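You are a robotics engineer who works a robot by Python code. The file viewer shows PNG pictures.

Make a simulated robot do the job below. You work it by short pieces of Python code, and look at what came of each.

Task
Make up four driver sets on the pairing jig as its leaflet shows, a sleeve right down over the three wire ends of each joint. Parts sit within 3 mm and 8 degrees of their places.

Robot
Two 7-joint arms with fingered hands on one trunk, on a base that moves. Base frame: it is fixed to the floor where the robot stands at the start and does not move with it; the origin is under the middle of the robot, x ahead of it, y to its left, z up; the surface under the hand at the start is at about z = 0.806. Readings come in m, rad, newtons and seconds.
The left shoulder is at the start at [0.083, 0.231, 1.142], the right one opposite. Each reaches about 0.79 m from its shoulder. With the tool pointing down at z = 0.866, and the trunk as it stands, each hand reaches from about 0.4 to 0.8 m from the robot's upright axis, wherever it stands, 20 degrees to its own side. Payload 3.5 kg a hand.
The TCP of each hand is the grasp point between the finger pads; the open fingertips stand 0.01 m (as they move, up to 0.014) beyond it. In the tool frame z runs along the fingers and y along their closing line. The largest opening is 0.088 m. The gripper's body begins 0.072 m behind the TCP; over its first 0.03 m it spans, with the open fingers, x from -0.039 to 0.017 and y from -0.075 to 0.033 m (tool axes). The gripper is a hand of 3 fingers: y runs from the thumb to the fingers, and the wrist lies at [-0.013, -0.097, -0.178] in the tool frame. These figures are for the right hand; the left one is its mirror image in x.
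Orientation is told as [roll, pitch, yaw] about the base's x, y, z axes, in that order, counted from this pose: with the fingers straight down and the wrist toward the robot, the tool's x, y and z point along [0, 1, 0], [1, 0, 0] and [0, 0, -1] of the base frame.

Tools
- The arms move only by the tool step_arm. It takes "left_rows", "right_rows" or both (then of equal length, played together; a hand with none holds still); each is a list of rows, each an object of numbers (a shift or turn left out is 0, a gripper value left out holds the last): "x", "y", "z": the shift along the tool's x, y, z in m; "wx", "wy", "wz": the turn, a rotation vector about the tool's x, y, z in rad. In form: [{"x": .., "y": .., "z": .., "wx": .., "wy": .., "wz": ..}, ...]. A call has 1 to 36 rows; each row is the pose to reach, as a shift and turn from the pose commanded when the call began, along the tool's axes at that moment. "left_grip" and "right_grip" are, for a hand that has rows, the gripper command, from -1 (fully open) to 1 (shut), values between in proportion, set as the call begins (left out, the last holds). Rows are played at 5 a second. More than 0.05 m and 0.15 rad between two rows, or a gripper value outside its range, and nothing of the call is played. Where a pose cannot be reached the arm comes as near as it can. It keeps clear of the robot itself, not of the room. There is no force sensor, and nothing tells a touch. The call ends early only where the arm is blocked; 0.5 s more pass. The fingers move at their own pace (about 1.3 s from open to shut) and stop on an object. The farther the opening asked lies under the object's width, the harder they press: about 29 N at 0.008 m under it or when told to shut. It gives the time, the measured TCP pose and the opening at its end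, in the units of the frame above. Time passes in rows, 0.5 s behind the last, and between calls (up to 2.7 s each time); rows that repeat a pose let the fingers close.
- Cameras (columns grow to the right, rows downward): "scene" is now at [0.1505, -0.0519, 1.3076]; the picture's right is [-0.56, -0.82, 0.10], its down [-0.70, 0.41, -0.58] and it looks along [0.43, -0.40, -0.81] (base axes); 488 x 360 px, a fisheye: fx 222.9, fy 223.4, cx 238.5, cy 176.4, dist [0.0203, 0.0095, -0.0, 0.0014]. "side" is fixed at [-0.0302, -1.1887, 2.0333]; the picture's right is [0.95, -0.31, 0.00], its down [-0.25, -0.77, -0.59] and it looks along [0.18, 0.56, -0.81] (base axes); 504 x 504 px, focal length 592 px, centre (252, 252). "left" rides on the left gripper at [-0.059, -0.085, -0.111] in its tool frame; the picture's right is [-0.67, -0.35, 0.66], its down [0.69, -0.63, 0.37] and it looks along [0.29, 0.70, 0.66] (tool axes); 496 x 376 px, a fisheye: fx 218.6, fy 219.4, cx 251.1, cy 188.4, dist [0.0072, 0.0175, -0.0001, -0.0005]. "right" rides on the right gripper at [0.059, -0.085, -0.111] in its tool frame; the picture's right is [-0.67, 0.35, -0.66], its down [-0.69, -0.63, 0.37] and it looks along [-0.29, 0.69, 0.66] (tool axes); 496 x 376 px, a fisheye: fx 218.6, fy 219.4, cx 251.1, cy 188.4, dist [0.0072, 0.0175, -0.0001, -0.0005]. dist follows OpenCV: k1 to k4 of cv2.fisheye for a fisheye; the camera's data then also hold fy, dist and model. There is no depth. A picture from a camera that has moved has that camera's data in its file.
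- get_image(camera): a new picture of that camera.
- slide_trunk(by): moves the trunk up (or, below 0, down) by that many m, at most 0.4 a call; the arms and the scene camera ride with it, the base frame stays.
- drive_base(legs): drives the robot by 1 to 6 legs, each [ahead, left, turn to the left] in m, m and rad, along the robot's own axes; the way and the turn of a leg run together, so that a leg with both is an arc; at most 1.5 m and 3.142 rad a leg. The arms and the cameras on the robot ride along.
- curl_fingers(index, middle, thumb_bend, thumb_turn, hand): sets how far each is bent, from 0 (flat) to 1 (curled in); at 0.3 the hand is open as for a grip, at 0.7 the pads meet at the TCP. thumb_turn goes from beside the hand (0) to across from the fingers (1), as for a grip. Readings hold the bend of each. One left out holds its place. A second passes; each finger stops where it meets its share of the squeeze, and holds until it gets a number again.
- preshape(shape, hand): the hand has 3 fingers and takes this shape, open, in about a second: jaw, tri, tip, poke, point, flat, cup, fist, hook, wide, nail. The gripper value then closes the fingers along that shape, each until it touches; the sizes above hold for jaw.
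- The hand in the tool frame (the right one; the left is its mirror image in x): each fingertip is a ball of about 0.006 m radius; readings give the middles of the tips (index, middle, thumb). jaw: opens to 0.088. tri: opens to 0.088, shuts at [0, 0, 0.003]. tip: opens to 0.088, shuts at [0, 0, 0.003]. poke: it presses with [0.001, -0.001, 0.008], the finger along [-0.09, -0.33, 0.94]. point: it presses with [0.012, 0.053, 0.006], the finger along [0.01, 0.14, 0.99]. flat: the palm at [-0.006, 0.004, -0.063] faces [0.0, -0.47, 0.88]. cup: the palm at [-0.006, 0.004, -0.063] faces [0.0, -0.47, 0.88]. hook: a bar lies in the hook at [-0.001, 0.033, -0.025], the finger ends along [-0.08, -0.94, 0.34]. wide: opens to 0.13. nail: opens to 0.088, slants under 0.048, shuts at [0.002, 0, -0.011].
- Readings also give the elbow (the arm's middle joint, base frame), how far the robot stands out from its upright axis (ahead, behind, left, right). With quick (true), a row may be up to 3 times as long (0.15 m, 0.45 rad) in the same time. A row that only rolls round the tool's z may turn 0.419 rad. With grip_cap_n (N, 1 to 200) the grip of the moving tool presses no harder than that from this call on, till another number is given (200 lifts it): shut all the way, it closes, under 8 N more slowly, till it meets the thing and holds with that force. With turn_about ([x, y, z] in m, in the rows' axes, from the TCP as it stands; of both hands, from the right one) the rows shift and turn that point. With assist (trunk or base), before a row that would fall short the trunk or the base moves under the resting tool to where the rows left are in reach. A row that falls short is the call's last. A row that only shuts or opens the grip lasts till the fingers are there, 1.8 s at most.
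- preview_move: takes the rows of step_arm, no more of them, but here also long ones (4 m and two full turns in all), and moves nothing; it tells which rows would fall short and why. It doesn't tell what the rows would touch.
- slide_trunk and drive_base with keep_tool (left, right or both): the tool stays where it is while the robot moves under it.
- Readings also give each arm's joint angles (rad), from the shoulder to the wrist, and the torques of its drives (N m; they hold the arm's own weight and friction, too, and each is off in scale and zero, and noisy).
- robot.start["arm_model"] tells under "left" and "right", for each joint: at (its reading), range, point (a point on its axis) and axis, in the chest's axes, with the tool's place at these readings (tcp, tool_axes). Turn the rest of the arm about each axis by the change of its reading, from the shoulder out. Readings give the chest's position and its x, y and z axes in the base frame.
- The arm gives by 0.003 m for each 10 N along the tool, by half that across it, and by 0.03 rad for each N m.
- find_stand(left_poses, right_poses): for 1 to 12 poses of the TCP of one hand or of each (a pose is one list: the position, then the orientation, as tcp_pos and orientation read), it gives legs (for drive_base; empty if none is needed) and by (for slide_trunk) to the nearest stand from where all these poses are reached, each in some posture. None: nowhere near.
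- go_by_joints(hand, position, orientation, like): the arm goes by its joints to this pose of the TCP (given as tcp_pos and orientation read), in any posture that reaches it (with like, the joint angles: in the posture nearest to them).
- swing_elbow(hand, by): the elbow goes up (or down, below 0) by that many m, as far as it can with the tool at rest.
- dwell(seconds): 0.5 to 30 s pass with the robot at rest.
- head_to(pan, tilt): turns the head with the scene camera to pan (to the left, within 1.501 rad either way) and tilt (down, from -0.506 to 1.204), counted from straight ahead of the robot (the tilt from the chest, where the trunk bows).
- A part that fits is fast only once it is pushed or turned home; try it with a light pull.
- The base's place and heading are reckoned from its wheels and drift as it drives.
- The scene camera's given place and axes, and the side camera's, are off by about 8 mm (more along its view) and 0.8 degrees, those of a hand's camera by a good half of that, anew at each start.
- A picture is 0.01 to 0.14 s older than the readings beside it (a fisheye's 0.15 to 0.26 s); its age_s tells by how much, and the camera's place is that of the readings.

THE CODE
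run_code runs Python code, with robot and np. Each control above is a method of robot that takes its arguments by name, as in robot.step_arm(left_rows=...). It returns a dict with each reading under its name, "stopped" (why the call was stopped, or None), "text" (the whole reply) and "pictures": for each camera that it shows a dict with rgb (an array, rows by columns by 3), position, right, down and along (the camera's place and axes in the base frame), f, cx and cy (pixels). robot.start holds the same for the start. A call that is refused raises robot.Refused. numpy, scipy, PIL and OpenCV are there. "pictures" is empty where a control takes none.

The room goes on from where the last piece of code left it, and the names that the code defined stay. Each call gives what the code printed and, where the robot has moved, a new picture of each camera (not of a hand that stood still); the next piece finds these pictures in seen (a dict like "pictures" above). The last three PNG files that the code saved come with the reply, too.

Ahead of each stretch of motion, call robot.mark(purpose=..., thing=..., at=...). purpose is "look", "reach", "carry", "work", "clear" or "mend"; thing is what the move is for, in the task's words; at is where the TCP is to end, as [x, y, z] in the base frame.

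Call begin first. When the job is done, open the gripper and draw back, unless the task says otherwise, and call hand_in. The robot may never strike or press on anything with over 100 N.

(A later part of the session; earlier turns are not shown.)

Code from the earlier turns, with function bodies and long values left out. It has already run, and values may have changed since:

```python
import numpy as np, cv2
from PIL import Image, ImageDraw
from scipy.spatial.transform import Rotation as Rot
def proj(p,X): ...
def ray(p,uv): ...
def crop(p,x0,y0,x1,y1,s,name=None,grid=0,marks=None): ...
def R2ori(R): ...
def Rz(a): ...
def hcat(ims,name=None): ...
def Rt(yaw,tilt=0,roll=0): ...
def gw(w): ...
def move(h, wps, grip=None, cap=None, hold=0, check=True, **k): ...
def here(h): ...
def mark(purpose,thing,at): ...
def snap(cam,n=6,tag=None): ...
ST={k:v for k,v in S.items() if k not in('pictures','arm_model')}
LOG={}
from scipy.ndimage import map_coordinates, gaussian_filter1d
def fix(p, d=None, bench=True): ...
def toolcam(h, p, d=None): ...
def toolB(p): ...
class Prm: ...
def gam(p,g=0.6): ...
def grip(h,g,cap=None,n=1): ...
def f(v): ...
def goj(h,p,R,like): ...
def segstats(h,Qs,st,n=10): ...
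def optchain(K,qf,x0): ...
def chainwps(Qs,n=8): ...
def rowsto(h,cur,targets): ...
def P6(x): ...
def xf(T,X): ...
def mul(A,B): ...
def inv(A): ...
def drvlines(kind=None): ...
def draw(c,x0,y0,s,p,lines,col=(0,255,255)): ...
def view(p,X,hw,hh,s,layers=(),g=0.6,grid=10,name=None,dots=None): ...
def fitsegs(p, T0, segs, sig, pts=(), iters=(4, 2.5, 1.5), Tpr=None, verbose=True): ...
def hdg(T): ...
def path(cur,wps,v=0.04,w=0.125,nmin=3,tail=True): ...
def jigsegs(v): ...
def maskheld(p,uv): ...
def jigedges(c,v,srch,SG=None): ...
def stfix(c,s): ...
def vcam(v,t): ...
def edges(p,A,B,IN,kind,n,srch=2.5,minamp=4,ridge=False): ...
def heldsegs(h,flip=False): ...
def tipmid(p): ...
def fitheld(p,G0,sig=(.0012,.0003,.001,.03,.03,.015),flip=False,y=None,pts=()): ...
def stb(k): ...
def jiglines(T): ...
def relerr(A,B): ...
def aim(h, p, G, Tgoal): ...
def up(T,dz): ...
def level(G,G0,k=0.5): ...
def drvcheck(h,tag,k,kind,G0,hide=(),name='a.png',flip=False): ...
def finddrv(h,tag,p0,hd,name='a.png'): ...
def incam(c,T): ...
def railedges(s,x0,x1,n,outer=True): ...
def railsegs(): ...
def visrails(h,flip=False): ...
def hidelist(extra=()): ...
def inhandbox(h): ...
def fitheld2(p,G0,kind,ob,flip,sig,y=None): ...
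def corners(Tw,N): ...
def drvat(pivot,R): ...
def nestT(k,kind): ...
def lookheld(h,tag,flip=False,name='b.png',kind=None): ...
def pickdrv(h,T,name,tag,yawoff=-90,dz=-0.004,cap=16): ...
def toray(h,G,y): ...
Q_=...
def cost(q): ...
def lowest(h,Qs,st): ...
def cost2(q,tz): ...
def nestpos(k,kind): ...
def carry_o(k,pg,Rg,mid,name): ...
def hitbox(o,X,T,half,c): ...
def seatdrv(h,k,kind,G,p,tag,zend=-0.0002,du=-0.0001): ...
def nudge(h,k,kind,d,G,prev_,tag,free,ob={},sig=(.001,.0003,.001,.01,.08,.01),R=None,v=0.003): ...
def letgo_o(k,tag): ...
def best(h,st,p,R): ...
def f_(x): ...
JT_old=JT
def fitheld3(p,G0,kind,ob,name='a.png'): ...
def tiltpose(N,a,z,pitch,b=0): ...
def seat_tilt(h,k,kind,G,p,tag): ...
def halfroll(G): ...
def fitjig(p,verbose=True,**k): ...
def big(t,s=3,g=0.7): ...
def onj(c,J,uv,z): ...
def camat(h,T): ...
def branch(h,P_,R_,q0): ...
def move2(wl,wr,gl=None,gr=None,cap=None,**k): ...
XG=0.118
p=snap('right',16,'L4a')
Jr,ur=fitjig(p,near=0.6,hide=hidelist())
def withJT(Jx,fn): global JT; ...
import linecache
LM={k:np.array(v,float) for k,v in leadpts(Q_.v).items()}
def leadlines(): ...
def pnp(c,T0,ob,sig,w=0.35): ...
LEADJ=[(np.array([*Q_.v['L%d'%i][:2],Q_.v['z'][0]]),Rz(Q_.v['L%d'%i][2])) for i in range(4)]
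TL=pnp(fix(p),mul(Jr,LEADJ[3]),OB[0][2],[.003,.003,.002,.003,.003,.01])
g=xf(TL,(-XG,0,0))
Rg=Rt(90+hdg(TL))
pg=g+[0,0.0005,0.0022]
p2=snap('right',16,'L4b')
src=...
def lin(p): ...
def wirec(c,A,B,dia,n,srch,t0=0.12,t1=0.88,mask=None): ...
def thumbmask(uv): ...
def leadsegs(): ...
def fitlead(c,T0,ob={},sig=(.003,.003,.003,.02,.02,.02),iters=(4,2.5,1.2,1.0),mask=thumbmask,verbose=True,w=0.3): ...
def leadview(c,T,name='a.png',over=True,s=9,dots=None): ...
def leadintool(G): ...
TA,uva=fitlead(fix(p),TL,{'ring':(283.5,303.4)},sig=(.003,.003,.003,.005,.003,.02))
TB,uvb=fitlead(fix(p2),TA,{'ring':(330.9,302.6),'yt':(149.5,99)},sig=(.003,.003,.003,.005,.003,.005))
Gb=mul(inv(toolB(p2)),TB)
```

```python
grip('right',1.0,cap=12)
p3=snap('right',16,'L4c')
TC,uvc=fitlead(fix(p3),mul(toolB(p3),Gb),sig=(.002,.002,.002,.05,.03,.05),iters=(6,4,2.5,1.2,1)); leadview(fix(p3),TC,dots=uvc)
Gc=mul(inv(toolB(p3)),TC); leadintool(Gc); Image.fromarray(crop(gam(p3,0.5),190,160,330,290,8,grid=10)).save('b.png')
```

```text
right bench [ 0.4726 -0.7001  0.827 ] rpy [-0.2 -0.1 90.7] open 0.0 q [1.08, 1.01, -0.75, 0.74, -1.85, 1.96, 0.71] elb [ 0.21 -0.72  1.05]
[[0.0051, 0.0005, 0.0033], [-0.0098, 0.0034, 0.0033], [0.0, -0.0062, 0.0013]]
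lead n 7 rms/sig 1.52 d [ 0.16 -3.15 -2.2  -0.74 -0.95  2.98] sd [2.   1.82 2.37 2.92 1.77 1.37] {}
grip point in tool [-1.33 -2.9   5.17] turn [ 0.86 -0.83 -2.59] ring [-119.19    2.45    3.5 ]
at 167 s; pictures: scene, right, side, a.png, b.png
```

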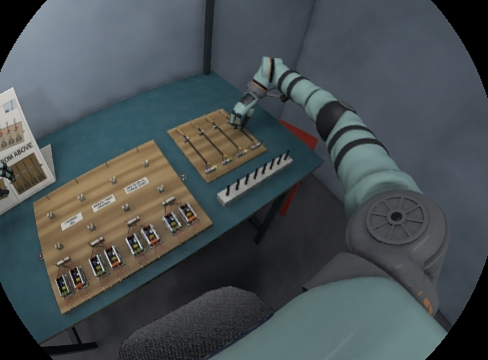

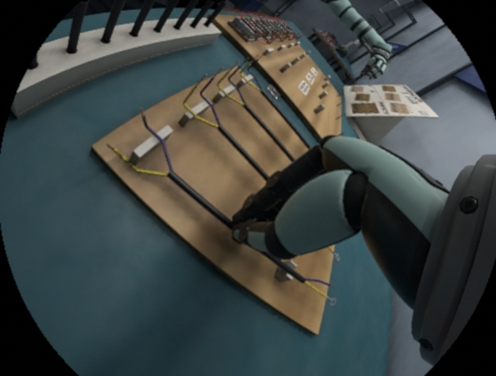

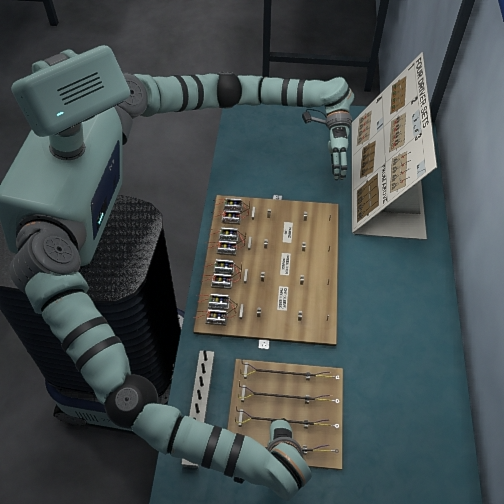

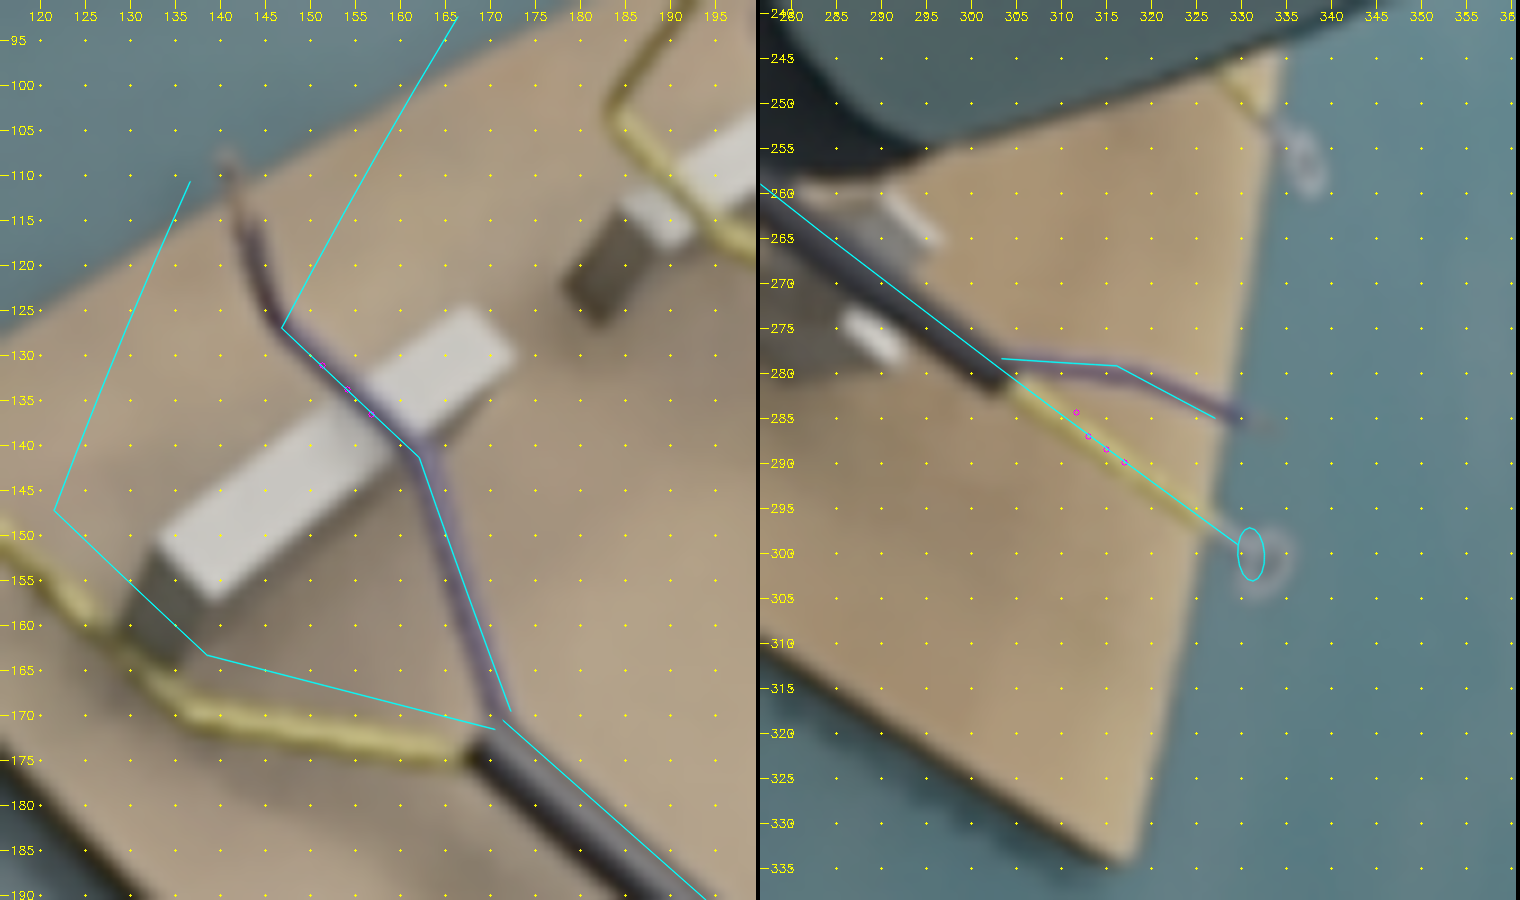

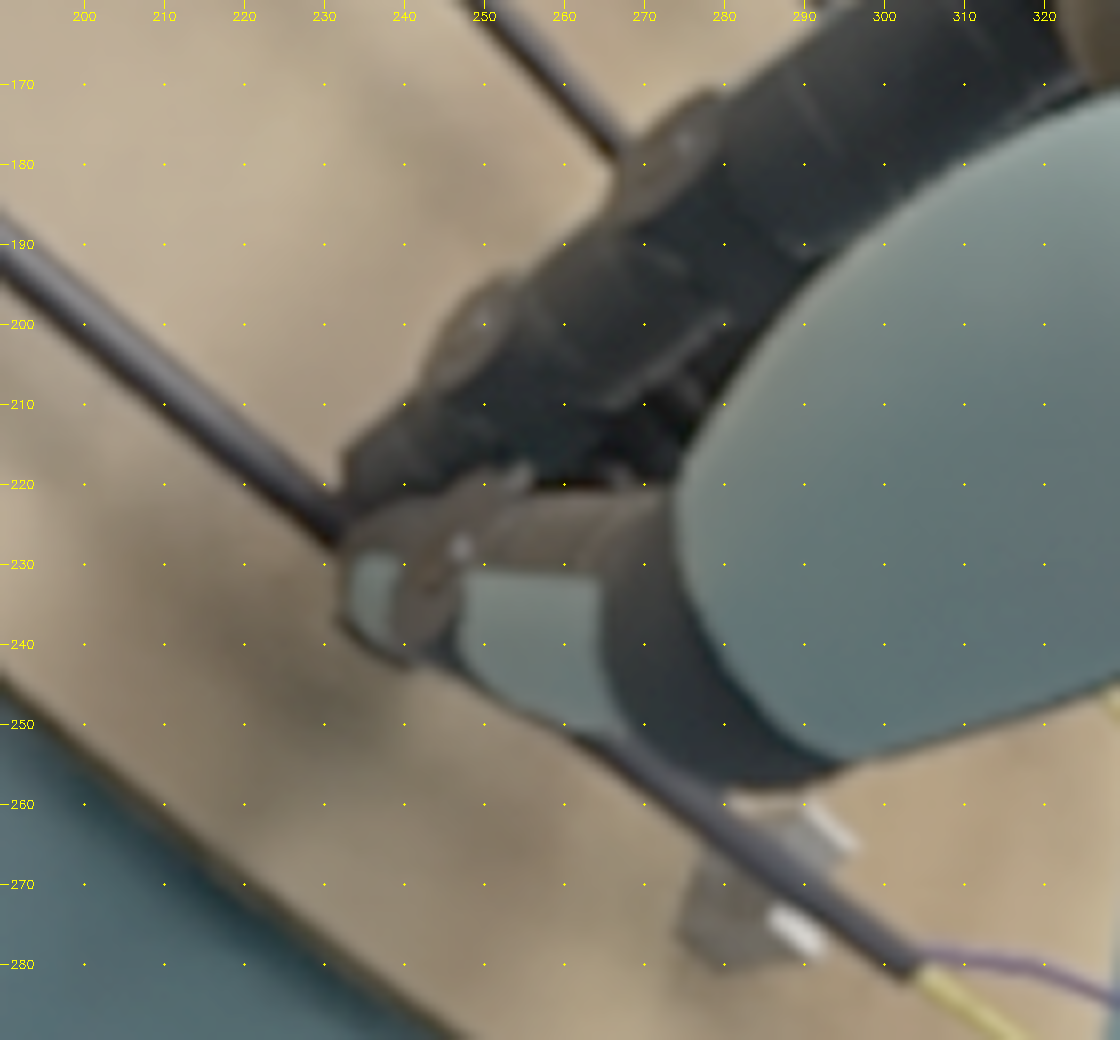

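```python
Image.fromarray(crop(gam(p3,0.6),95,95,195,190,11,grid=5)).save('b.png')
ob=dict(pb=(146.3,126.3),pe=(163,141.3),pt=(140.7,108),sh0=(169.8,173),ye=(137,169.3),ring=(332.3,301),sh1=(304,281))
TC=pnp(fix(p3),mul(toolB(p3),Gb),ob,(.003,.005,.005,1,.1,.1))
TC,uvc=fitlead(fix(p3),TC,{'ring':(332.3,301)},sig=(.002,.002,.002,.05,.03,.05),iters=(2.5,1.2,1)); leadview(fix(p3),TC,dots=uvc)
Gc=mul(inv(toolB(p3)),TC); leadintool(Gc); print({k:(xf(inv(TB),xf(TC,LM[k]))*1e3).round(1).tolist() for k in('ring','sh1','sh0','pe','ye','pb','yb')})
print(ST['right_bend'],np.round(np.array(p3['st']['right_joint torques'])-p2['st']['right_joint torques'],1))
```

```text
res [[0.3, -0.3], [-0.7, -0.9], [0.4, 0.4], [0.0, 0.1], [-0.3, 0.3], [0.5, 0.4], [-0.3, -0.4]] d [ 0.53 -3.78 -3.38 31.56 -1.53  3.26] sd [0.18 0.32 0.43 0.57 0.39 0.17]
lead n 48 rms/sig 1.05 d [-0.14 -0.66  0.23 -1.49  0.31  0.34] sd [0.13 0.34 0.49 0.39 0.23 0.16] {'ring': [-0.1, 0.2]}
grip point in tool [-1.54 -4.19  6.12] turn [-29.95  -1.26  -3.06] ring [-119.34    1.16    2.04]
{'ring': [-1.6, 1.1, 2.4], 'sh1': [-49.3, -1.3, 0.6], 'sh0': [-179.8, -7.9, -4.3], 'pe': [-197.7, 1.5, 1.0], 'ye': [-196.2, -19.0, -10.9], 'pb': [-211.6, 0.8, 0.5], 'yb': [-210.1, -19.7, -11.4]}
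[0.71, 0.71, 0.71, 1.0] [-0.5 -1.6 -0.7 -0.6 -0.2 -0.1 -0.1]
at 167 s; pictures: b.png, a.png
```

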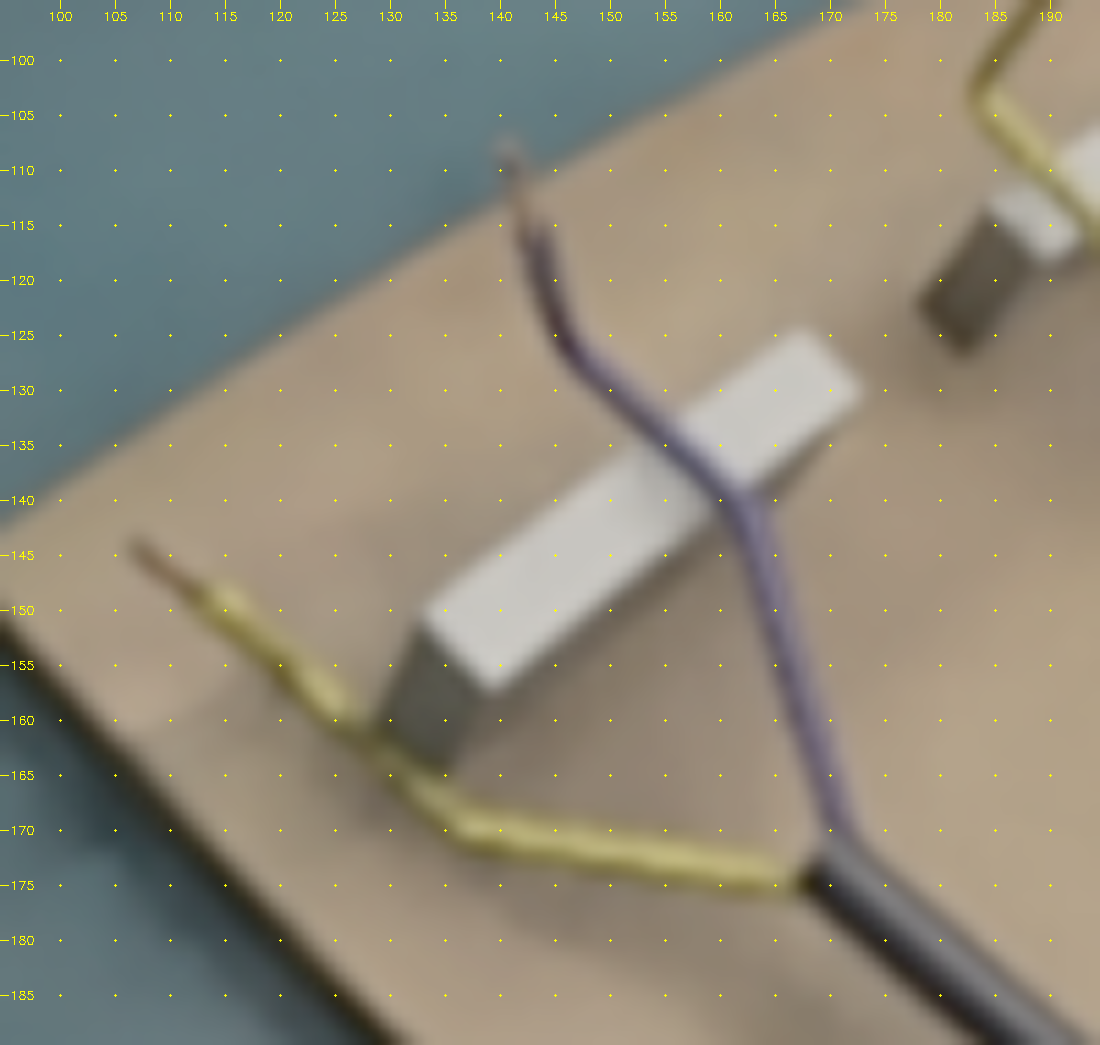

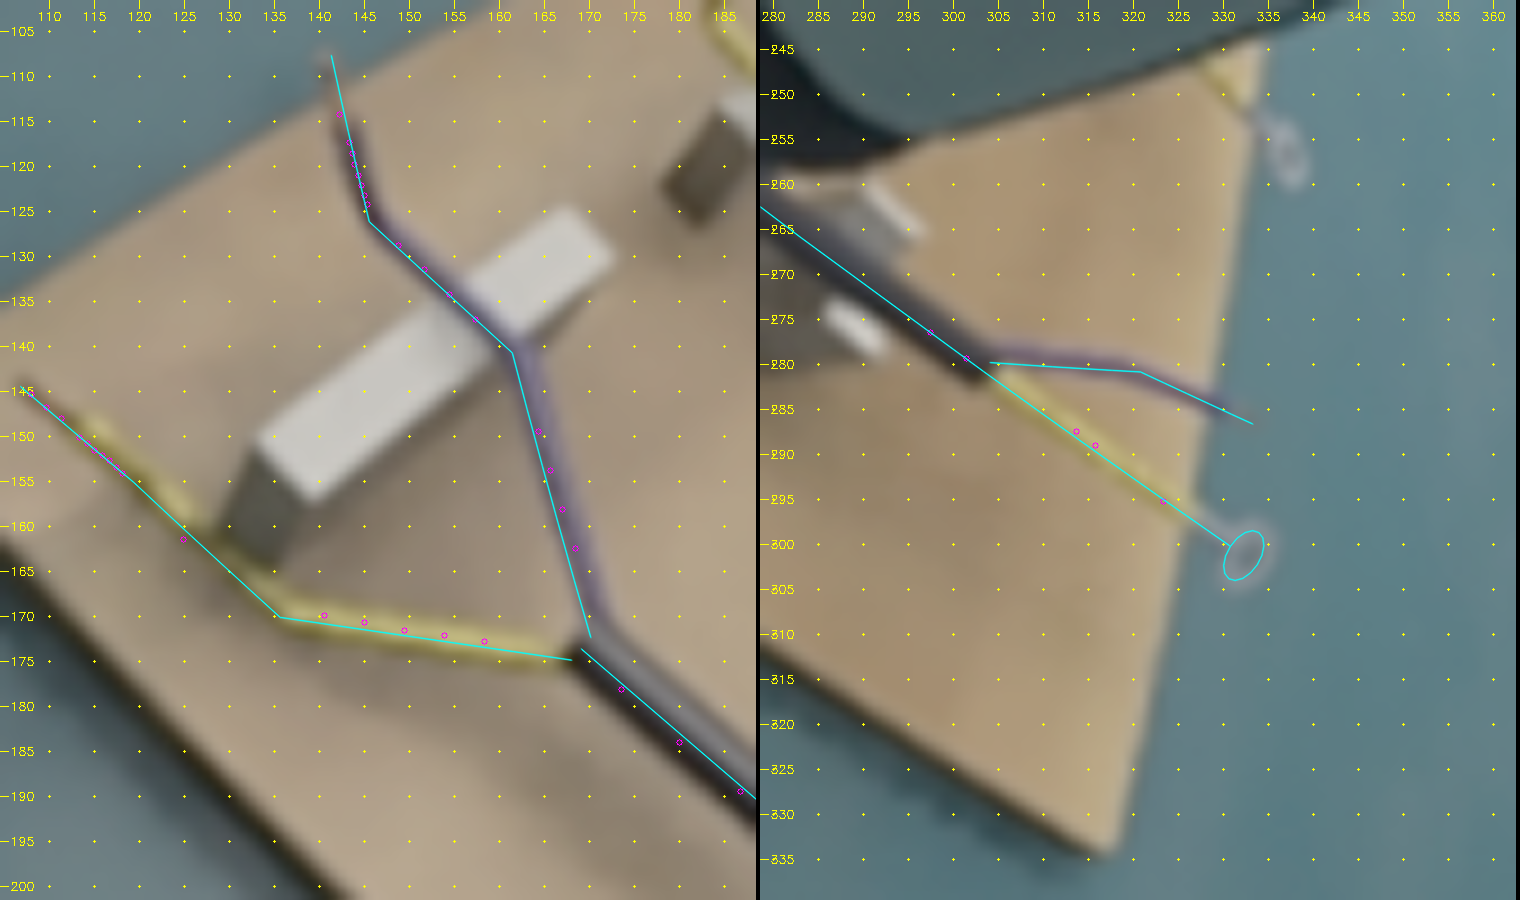

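```python
def balls(p,r=0.006):
    c=toolcam(p['cam'],p); L=[]
    for t in np.array(p['st'][p['cam']+'_fingertips']):
        d=t-c['position']; a=np.cross(d,[0,0,1.]); a/=np.linalg.norm(a); b=np.cross(d,a); b/=np.linalg.norm(b); th=np.linspace(0,2*np.pi,25)
        L.append(t+r*(np.outer(np.cos(th),a)+np.outer(np.sin(th),b)))
    return c,L
ims=[]
for q,G_ in((p2,Gb),(p3,Gc)):
    c,L=balls(q); ims.append(view(c,np.array([0,0,-0.005]),42,48,9,[(L,(0,255,255)),([xf(G_,[(-0.14,0,0),(-0.1,0,0)])],(255,0,255))],g=0.45,grid=10))
Image.fromarray(hcat(ims)).save('a.png')
pl2=snap('left',16,'Lobs1'); Image.fromarray(crop(gam(pl2,0.8),260,60,340,140,12,grid=10)).save('b.png')
sc=snap('scene',16); Image.fromarray(crop(gam(sc,0.6),205,80,285,160,12,grid=10)).save('c.png')
print([(t,LOG[t]['st']['right_fingertips'],LOG[t]['st']['right_opening']) for t in('n7a','n7h','park','L4a','L4b','L4c')])
```

```text
[('n7a', [[0.0052, 0.0153, 0.0027], [-0.0083, 0.0159, 0.0025], [0.0013, -0.0172, 0.0029]], 0.021), ('n7h', [[0.0039, 0.0241, 0.0032], [-0.0087, 0.0236, 0.0042], [-0.0005, -0.0252, 0.0029]], 0.0362), ('park', [[0.0039, 0.0241, 0.0032], [-0.0087, 0.0236, 0.0042], [-0.0005, -0.0252, 0.0029]], 0.0362), ('L4a', [[0.0052, 0.0201, 0.0035], [-0.0093, 0.0183, 0.0031], [0.0002, -0.0194, 0.0031]], 0.0254), ('L4b', [[0.0052, 0.0201, 0.0035], [-0.0093, 0.0183, 0.0031], [0.0002, -0.0194, 0.0031]], 0.0254), ('L4c', [[0.0051, 0.0005, 0.0033], [-0.0098, 0.0034, 0.0033], [0.0, -0.0062, 0.0013]], 0.0)]
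at 167 s; pictures: a.png, b.png, c.png
```

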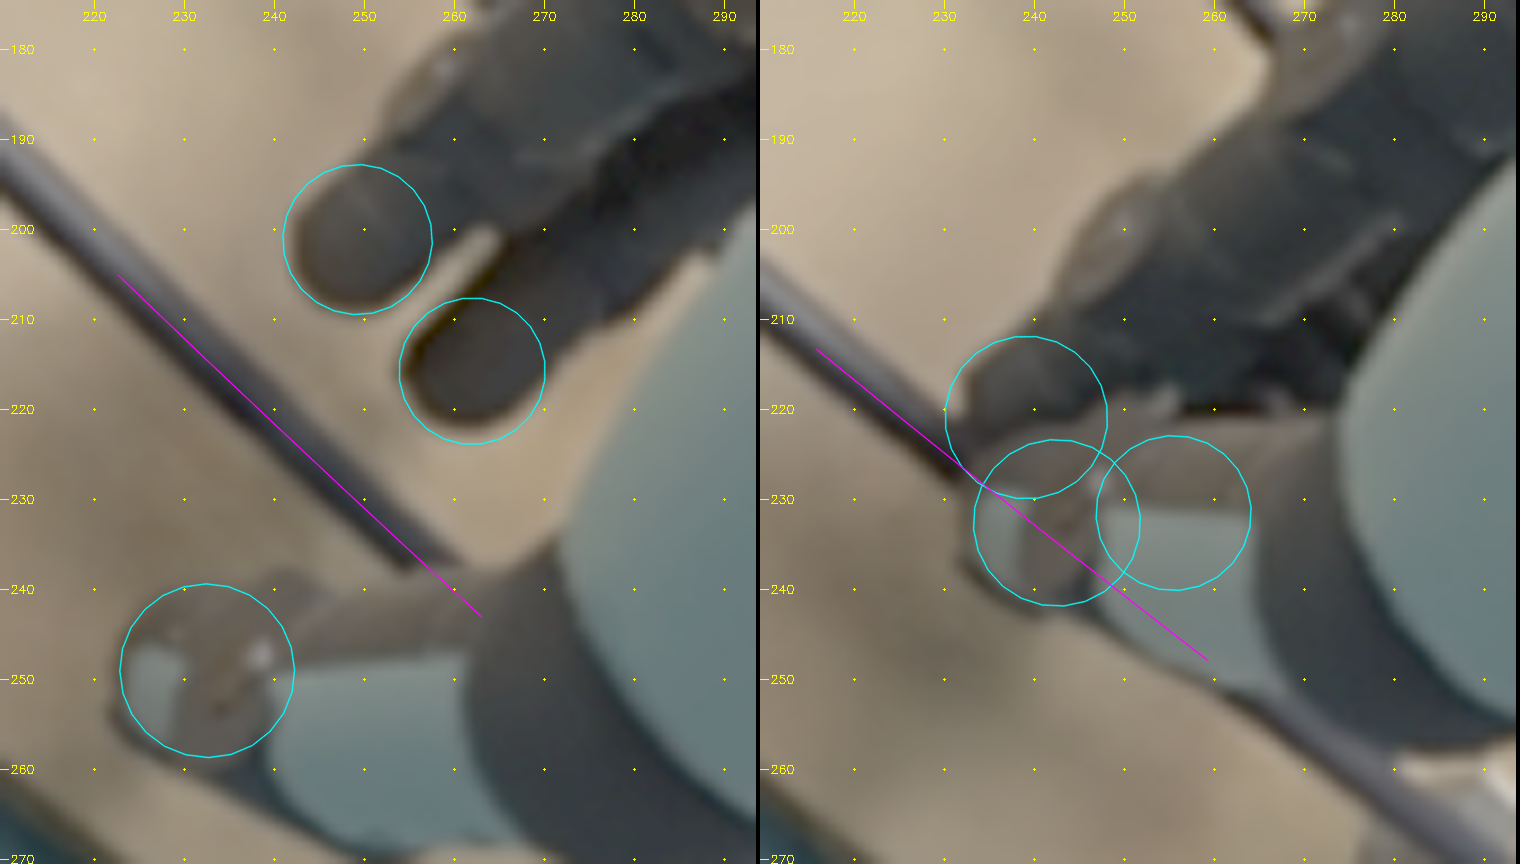

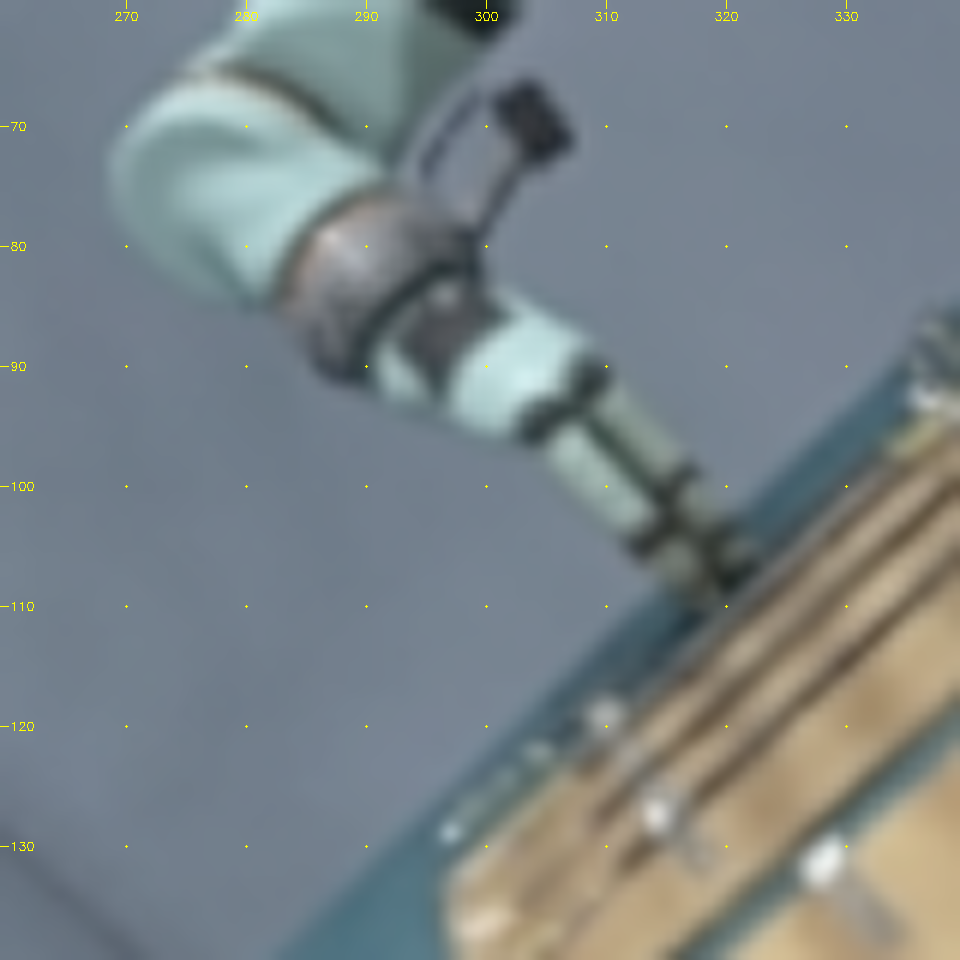

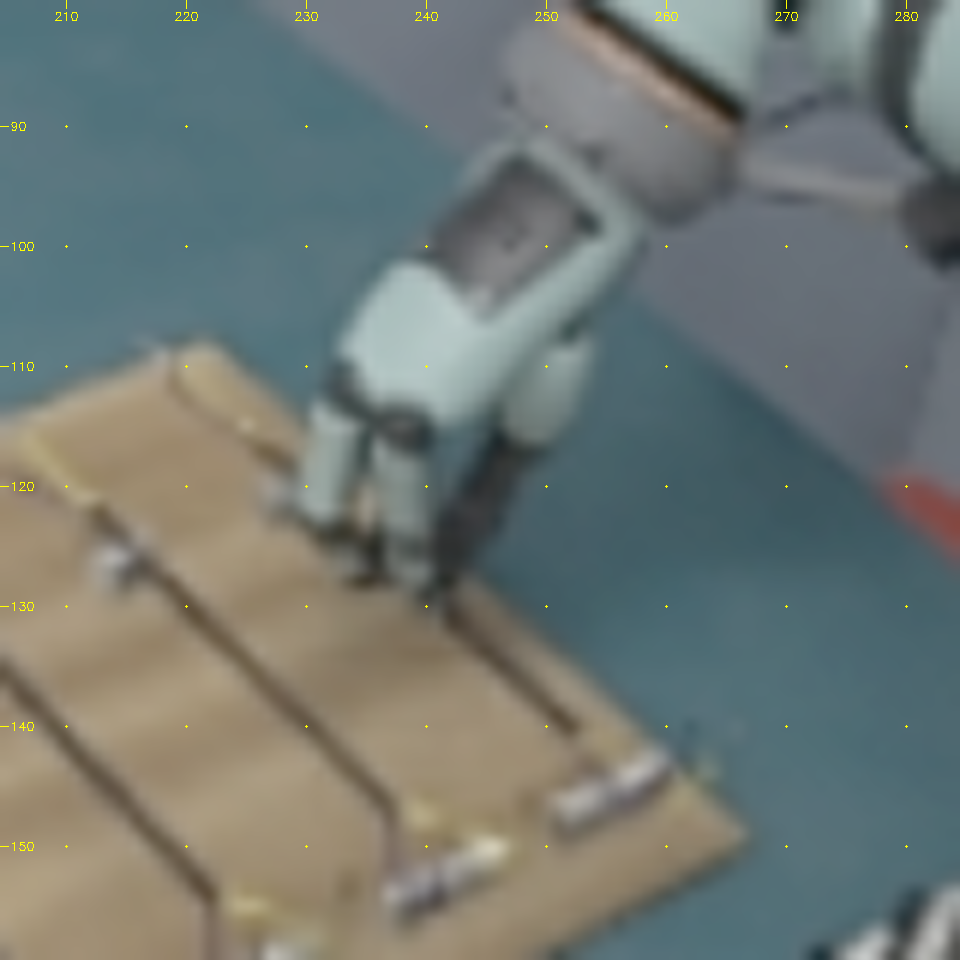

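```python
def onx(c,uv,x):
    d=ray(c,np.array(uv,float)); d=d[1] if isinstance(d,tuple) else d
    return c['position']+d*(x-c['position'][0])/d[0]
def yzview(q,x,name=None):
    c=toolcam(q['cam'],q); ys=np.arange(-0.06,0.05,0.00015); zs=np.arange(-0.075,0.02,0.00015); Y,Z=np.meshgrid(ys,zs)
    uv=proj(c,np.stack([np.full_like(Y,x),Y,Z],-1)).astype(np.float32); im=cv2.remap(gam(q,0.4)['rgb'],uv[...,0],uv[...,1],cv2.INTER_CUBIC)
    for y in np.arange(-0.06,0.05,0.01):
        for z in np.arange(-0.07,0.02,0.01): cv2.circle(im,(int((y+0.06)/0.00015),int((z+0.075)/0.00015)),2,(255,255,0) if abs(y)+abs(z)>1e-6 else (255,0,0),-1)
    return im
Image.fromarray(hcat([yzview(p3,0.003),yzview(p2,0.003)])).save('a.png')
Image.fromarray(crop(gam(LOG['L4a'],0.8),335,35,395,95,14,grid=10)).save('b.png')
print(robot.start['text'][:3000])
```

```text
t: 0.0
left_tcp_pos: [0.4668, -0.0278, 1.1341]
left_orientation: [0.0, 0.001, 0.003]
left_opening: 0.0877
left_shape: jaw
left_bend: [0.3, 0.3, 0.3, 0.97]
left_fingertips: [[-0.0056, 0.0492, 0.0015], [0.0092, 0.0499, 0.0032], [0.0005, -0.0498, 0.0007]]
left_joint angles: [2.149, 0.702, -1.255, 1.787, 2.079, -1.991, 2.211]
left_joint torques: [12.66, 2.8, 8.08, -1.91, -0.36, -0.17, 0.08]
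left_elbow: [0.347, 0.2755, 1.285]
right_tcp_pos: [0.0841, -0.4871, 1.126]
right_orientation: [0.002, 0.003, 0.0]
right_opening: 0.0873
right_shape: jaw
right_bend: [0.3, 0.3, 0.3, 0.97]
right_fingertips: [[0.0057, 0.0489, 0.0016], [-0.0088, 0.05, 0.0025], [0.0004, -0.0496, 0.0004]]
right_joint angles: [2.59, 0.939, 1.093, 2.173, 0.178, 2.321, -0.424]
right_joint torques: [2.84, -5.72, -3.01, -3.27, 0.04, 0.31, -0.01]
right_elbow: [0.228, -0.3627, 1.3784]
trunk travel left (down, up): [-0.2, 0.255]
robot x, y, heading: [-0.0001, 0.0006, -0.003]
stands out: [0.531, 0.23, 0.321, 0.556]
chest position: [0.0243, -0.002, 1.1214]
chest axes: [[0.9849, 0.0002, -0.1734], [0.0, 1.0, 0.0013], [0.1734, -0.0012, 0.9849]]
head pan, tilt: [-0.611, 0.806]
at 167 s; pictures: a.png, b.png
```

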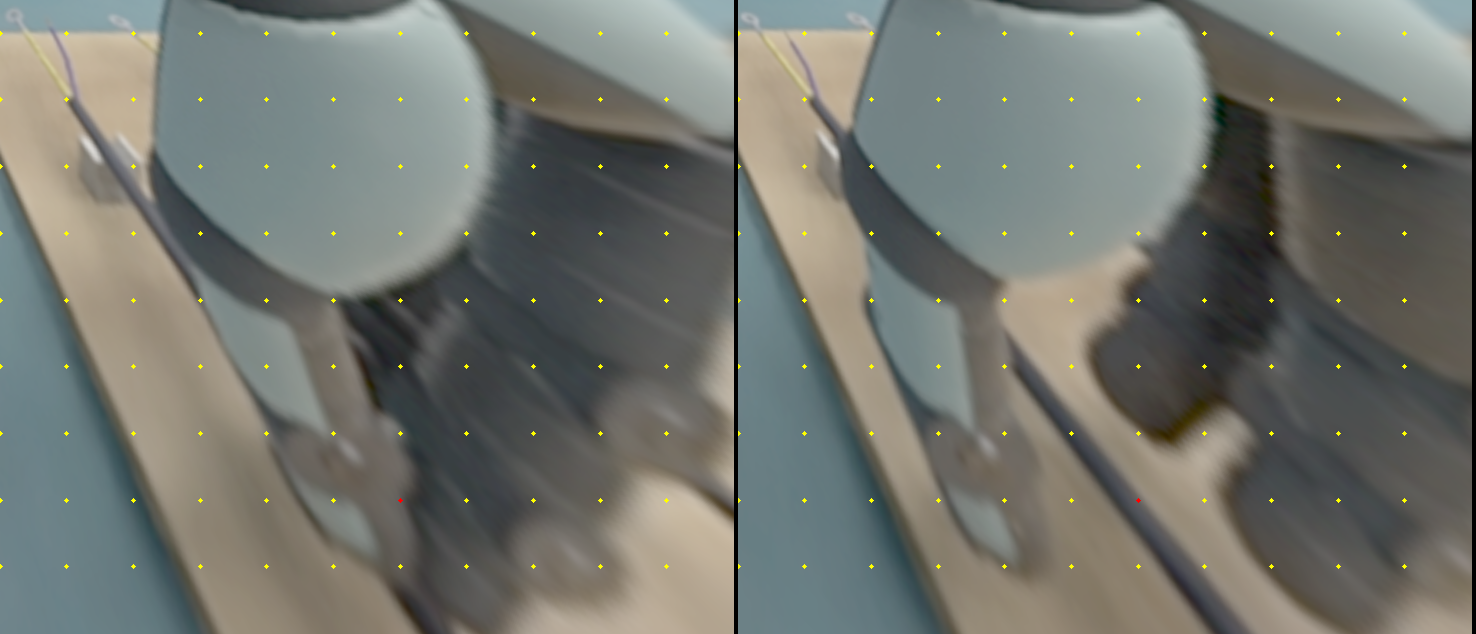

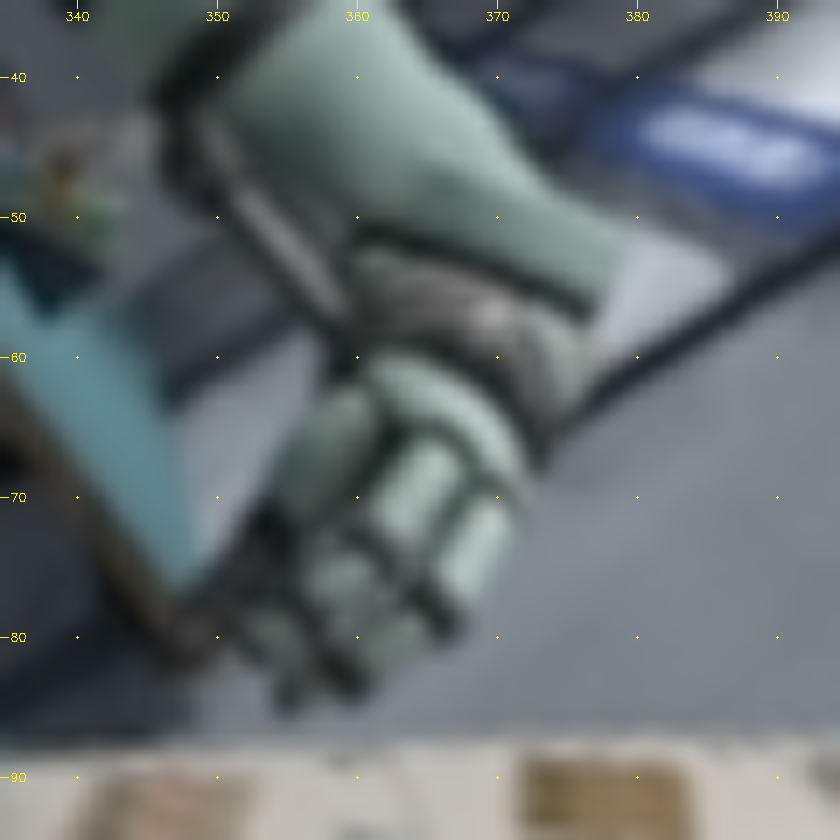

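```python
mark('mend','lead on its board',here('right')[0])
grip('right',gw(0.020))
p4=snap('right',16,'L4d')
TD,uvd=fitlead(fix(p4),TC,sig=(.003,.003,.003,.2,.03,.05),iters=(6,4,2.5,1.2,1)); leadview(fix(p4),TD,dots=uvd)
Gd=mul(inv(toolB(p4)),TD); leadintool(Gd)
```

```text
right bench [ 0.4722 -0.6997  0.8263] rpy [-0.2 -0.2 90.8] open 0.0215 q [1.08, 1.01, -0.75, 0.74, -1.85, 1.95, 0.71] elb [ 0.21 -0.72  1.04]
[[0.0062, 0.0157, 0.0029], [-0.0101, 0.0157, 0.0032], [0.0, -0.0166, 0.0017]]
lead n 44 rms/sig 1.03 d [-0.44 -0.56  1.66  0.13 -0.7  -0.39] sd [0.18 0.96 1.4  0.37 0.68 0.46] {}
grip point in tool [-1.47 -5.17  3.73] turn [-30.02  -2.13  -2.78] ring [-119.25   -0.82   -1.92]
at 168 s; pictures: scene, right, side, a.png
```

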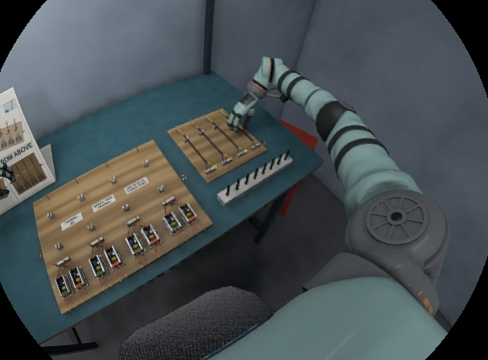

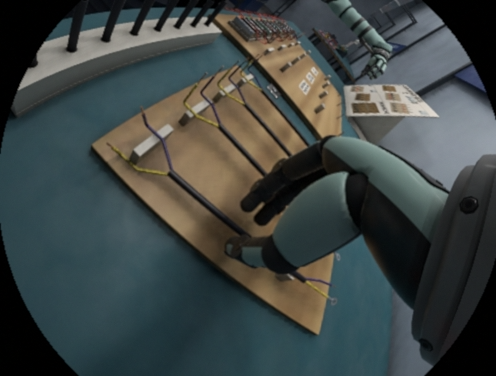

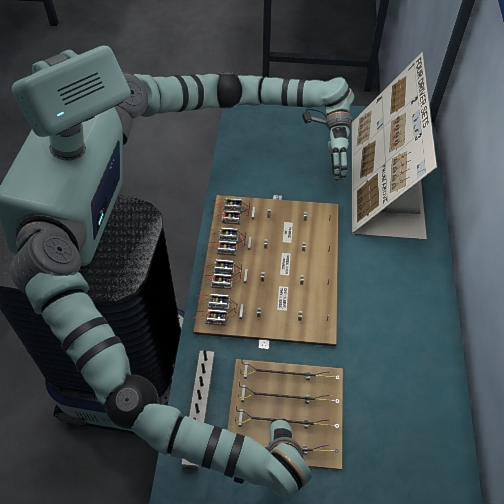

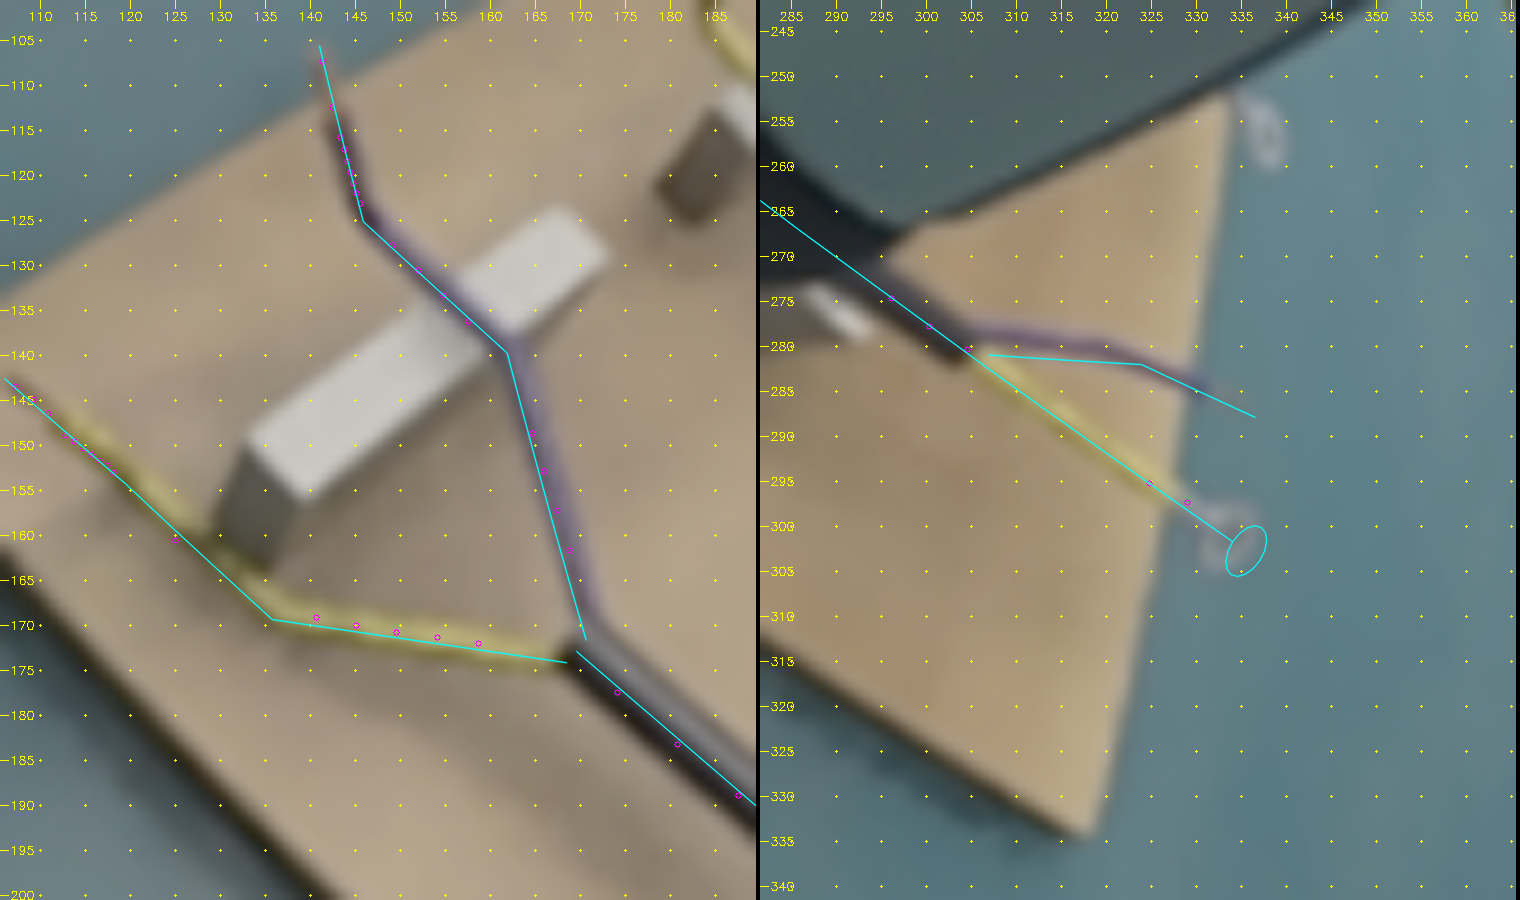

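```python
TD,uvd=fitlead(fix(p4),TD,{'ring':(333,301.2)},sig=(.003,.003,.003,.2,.03,.05),iters=(2,1.2,1),w=0.2)
Gd=mul(inv(toolB(p4)),TD); leadintool(Gd)
def gripfor(TLd,z=0.0007,y=-0.0005):
    ax=TLd[1][:,0]; X=-ax; Z=np.array([0,0,-1.]); Z=Z-X*(X@Z); Z/=np.linalg.norm(Z); R=np.stack([X,np.cross(Z,X),Z],1)
    return xf(TLd,(-XG,0,0))-R@np.array([-0.001,y,z]),R
tg=gripfor(TD); print(tg[0]-here('right')[0],np.degrees(R2ori(tg[1])))
mark('mend','lead on its board',tg[0])
move('right',[tg],v=0.005,w=0.04)
p5=snap('right',16,'L4e')
TE,uve=fitlead(fix(p5),TD,sig=(.002,.002,.002,.005,.003,.003),iters=(4,2.5,1.2,1)); leadview(fix(p5),TE,dots=uve)
Ge=mul(inv(toolB(p5)),TE); leadintool(Ge); print(np.round(np.array(p5['st']['right_joint torques'])-p4['st']['right_joint torques'],1))
```

```text
lead n 42 rms/sig 0.90 d [-0.15  0.96 -1.55  0.3   0.7   0.39] sd [0.12 0.32 0.47 0.37 0.22 0.14] {'ring': [-0.0, 0.1]}
grip point in tool [-1.32 -4.21  5.28] turn [-30.35  -1.35  -2.97] ring [-119.13    0.9     1.05]
[ 0.00034266 -0.00373405 -0.0046299 ] [-2.21724996  0.         93.30422436]
right bench [ 0.4734 -0.704   0.821 ] rpy [-2.2 -0.2 92.9] open 0.022 q [1.08, 1.01, -0.75, 0.72, -1.85, 1.94, 0.64] elb [ 0.21 -0.72  1.04]
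lead n 37 rms/sig 0.92 d [ 0.98 -0.   -1.62  0.07 -0.11  0.05] sd [0.14 0.46 0.59 0.24 0.15 0.13] {}
grip point in tool [-1.13  0.08  1.7 ] turn [-3.037e+01  1.000e-02 -4.800e-01] ring [-119.13    1.02    1.46]
[-0.3  0.2  0.2  0.3 -0.1 -0.1 -0. ]
at 169 s; pictures: scene, right, side, a.png
```

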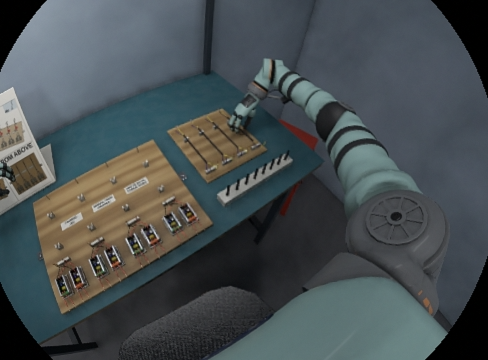

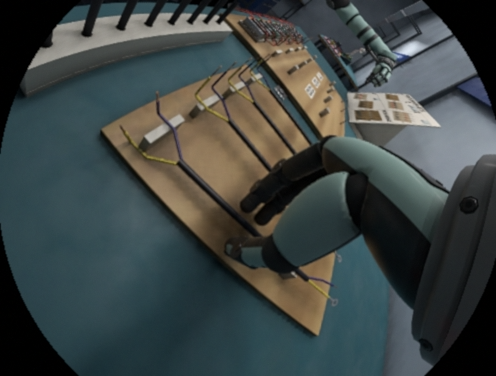

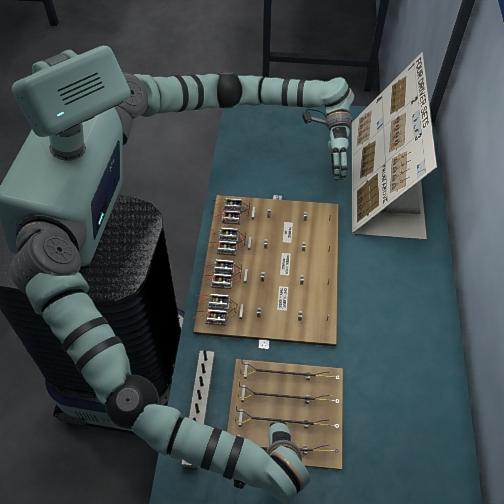

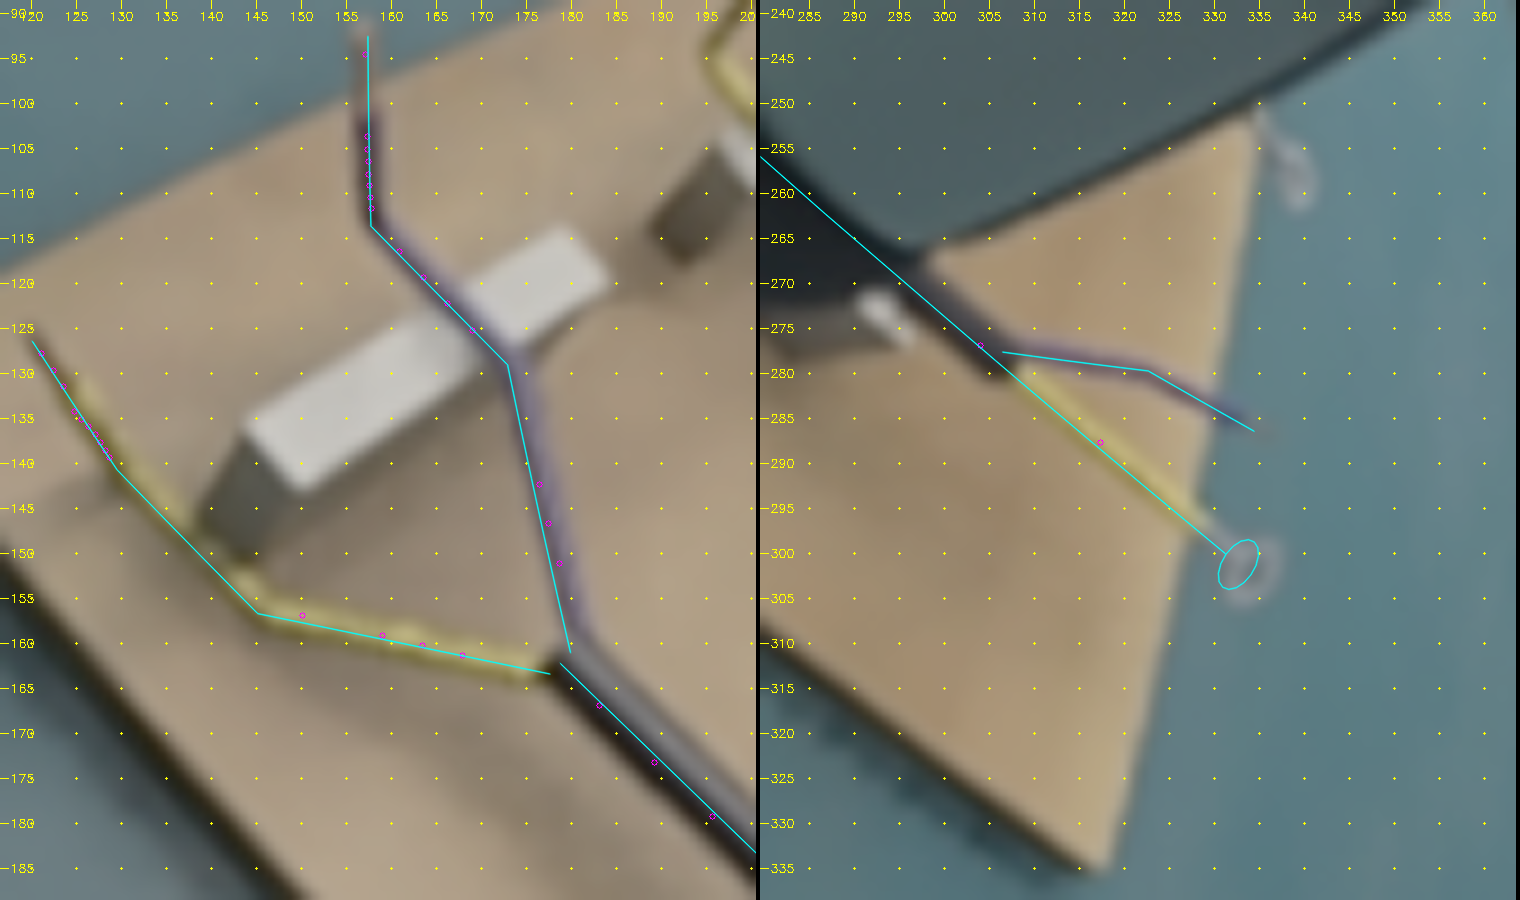

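```python
grip('right',gw(0.0008),cap=6)
p6=snap('right',16,'L4f')
TF,uvf=fitlead(fix(p6),TE,sig=(.002,.002,.002,.3,.02,.03),iters=(6,4,2.5,1.2,1)); leadview(fix(p6),TF,dots=uvf)
Gf=mul(inv(toolB(p6)),TF); leadintool(Gf); print(ST['right_bend'],np.round(np.array(p6['st']['right_joint torques'])-p5['st']['right_joint torques'],1))
c,L=balls(p6); view(c,np.array([0,0,-0.005]),42,48,9,[(L,(0,255,255)),([xf(Gf,[(-0.14,0,0),(-0.1,0,0)])],(255,0,255))],g=0.45,grid=10,name='b.png')
```

```text
right bench [ 0.4733 -0.7039  0.8211] rpy [-2.2 -0.2 92.9] open 0.0 q [1.08, 1.01, -0.75, 0.72, -1.85, 1.94, 0.64] elb [ 0.21 -0.72  1.04]
[[0.0057, 0.0033, 0.0041], [-0.0098, 0.0048, 0.0042], [0.0005, -0.0092, 0.0018]]
lead n 35 rms/sig 0.96 d [-0.15 -2.49  0.31  2.88  0.63  3.46] sd [0.19 0.99 1.35 0.7  0.91 0.63] {}
grip point in tool [-0.97 -2.57  1.44] turn [-33.4    1.34  -3.63] ring [-118.71    5.27    1.93]
[0.7, 0.7, 0.68, 1.0] [ 0.3  0.1 -0.2 -0.2  0.   0.   0. ]
at 171 s; pictures: scene, right, side, a.png, b.png
```

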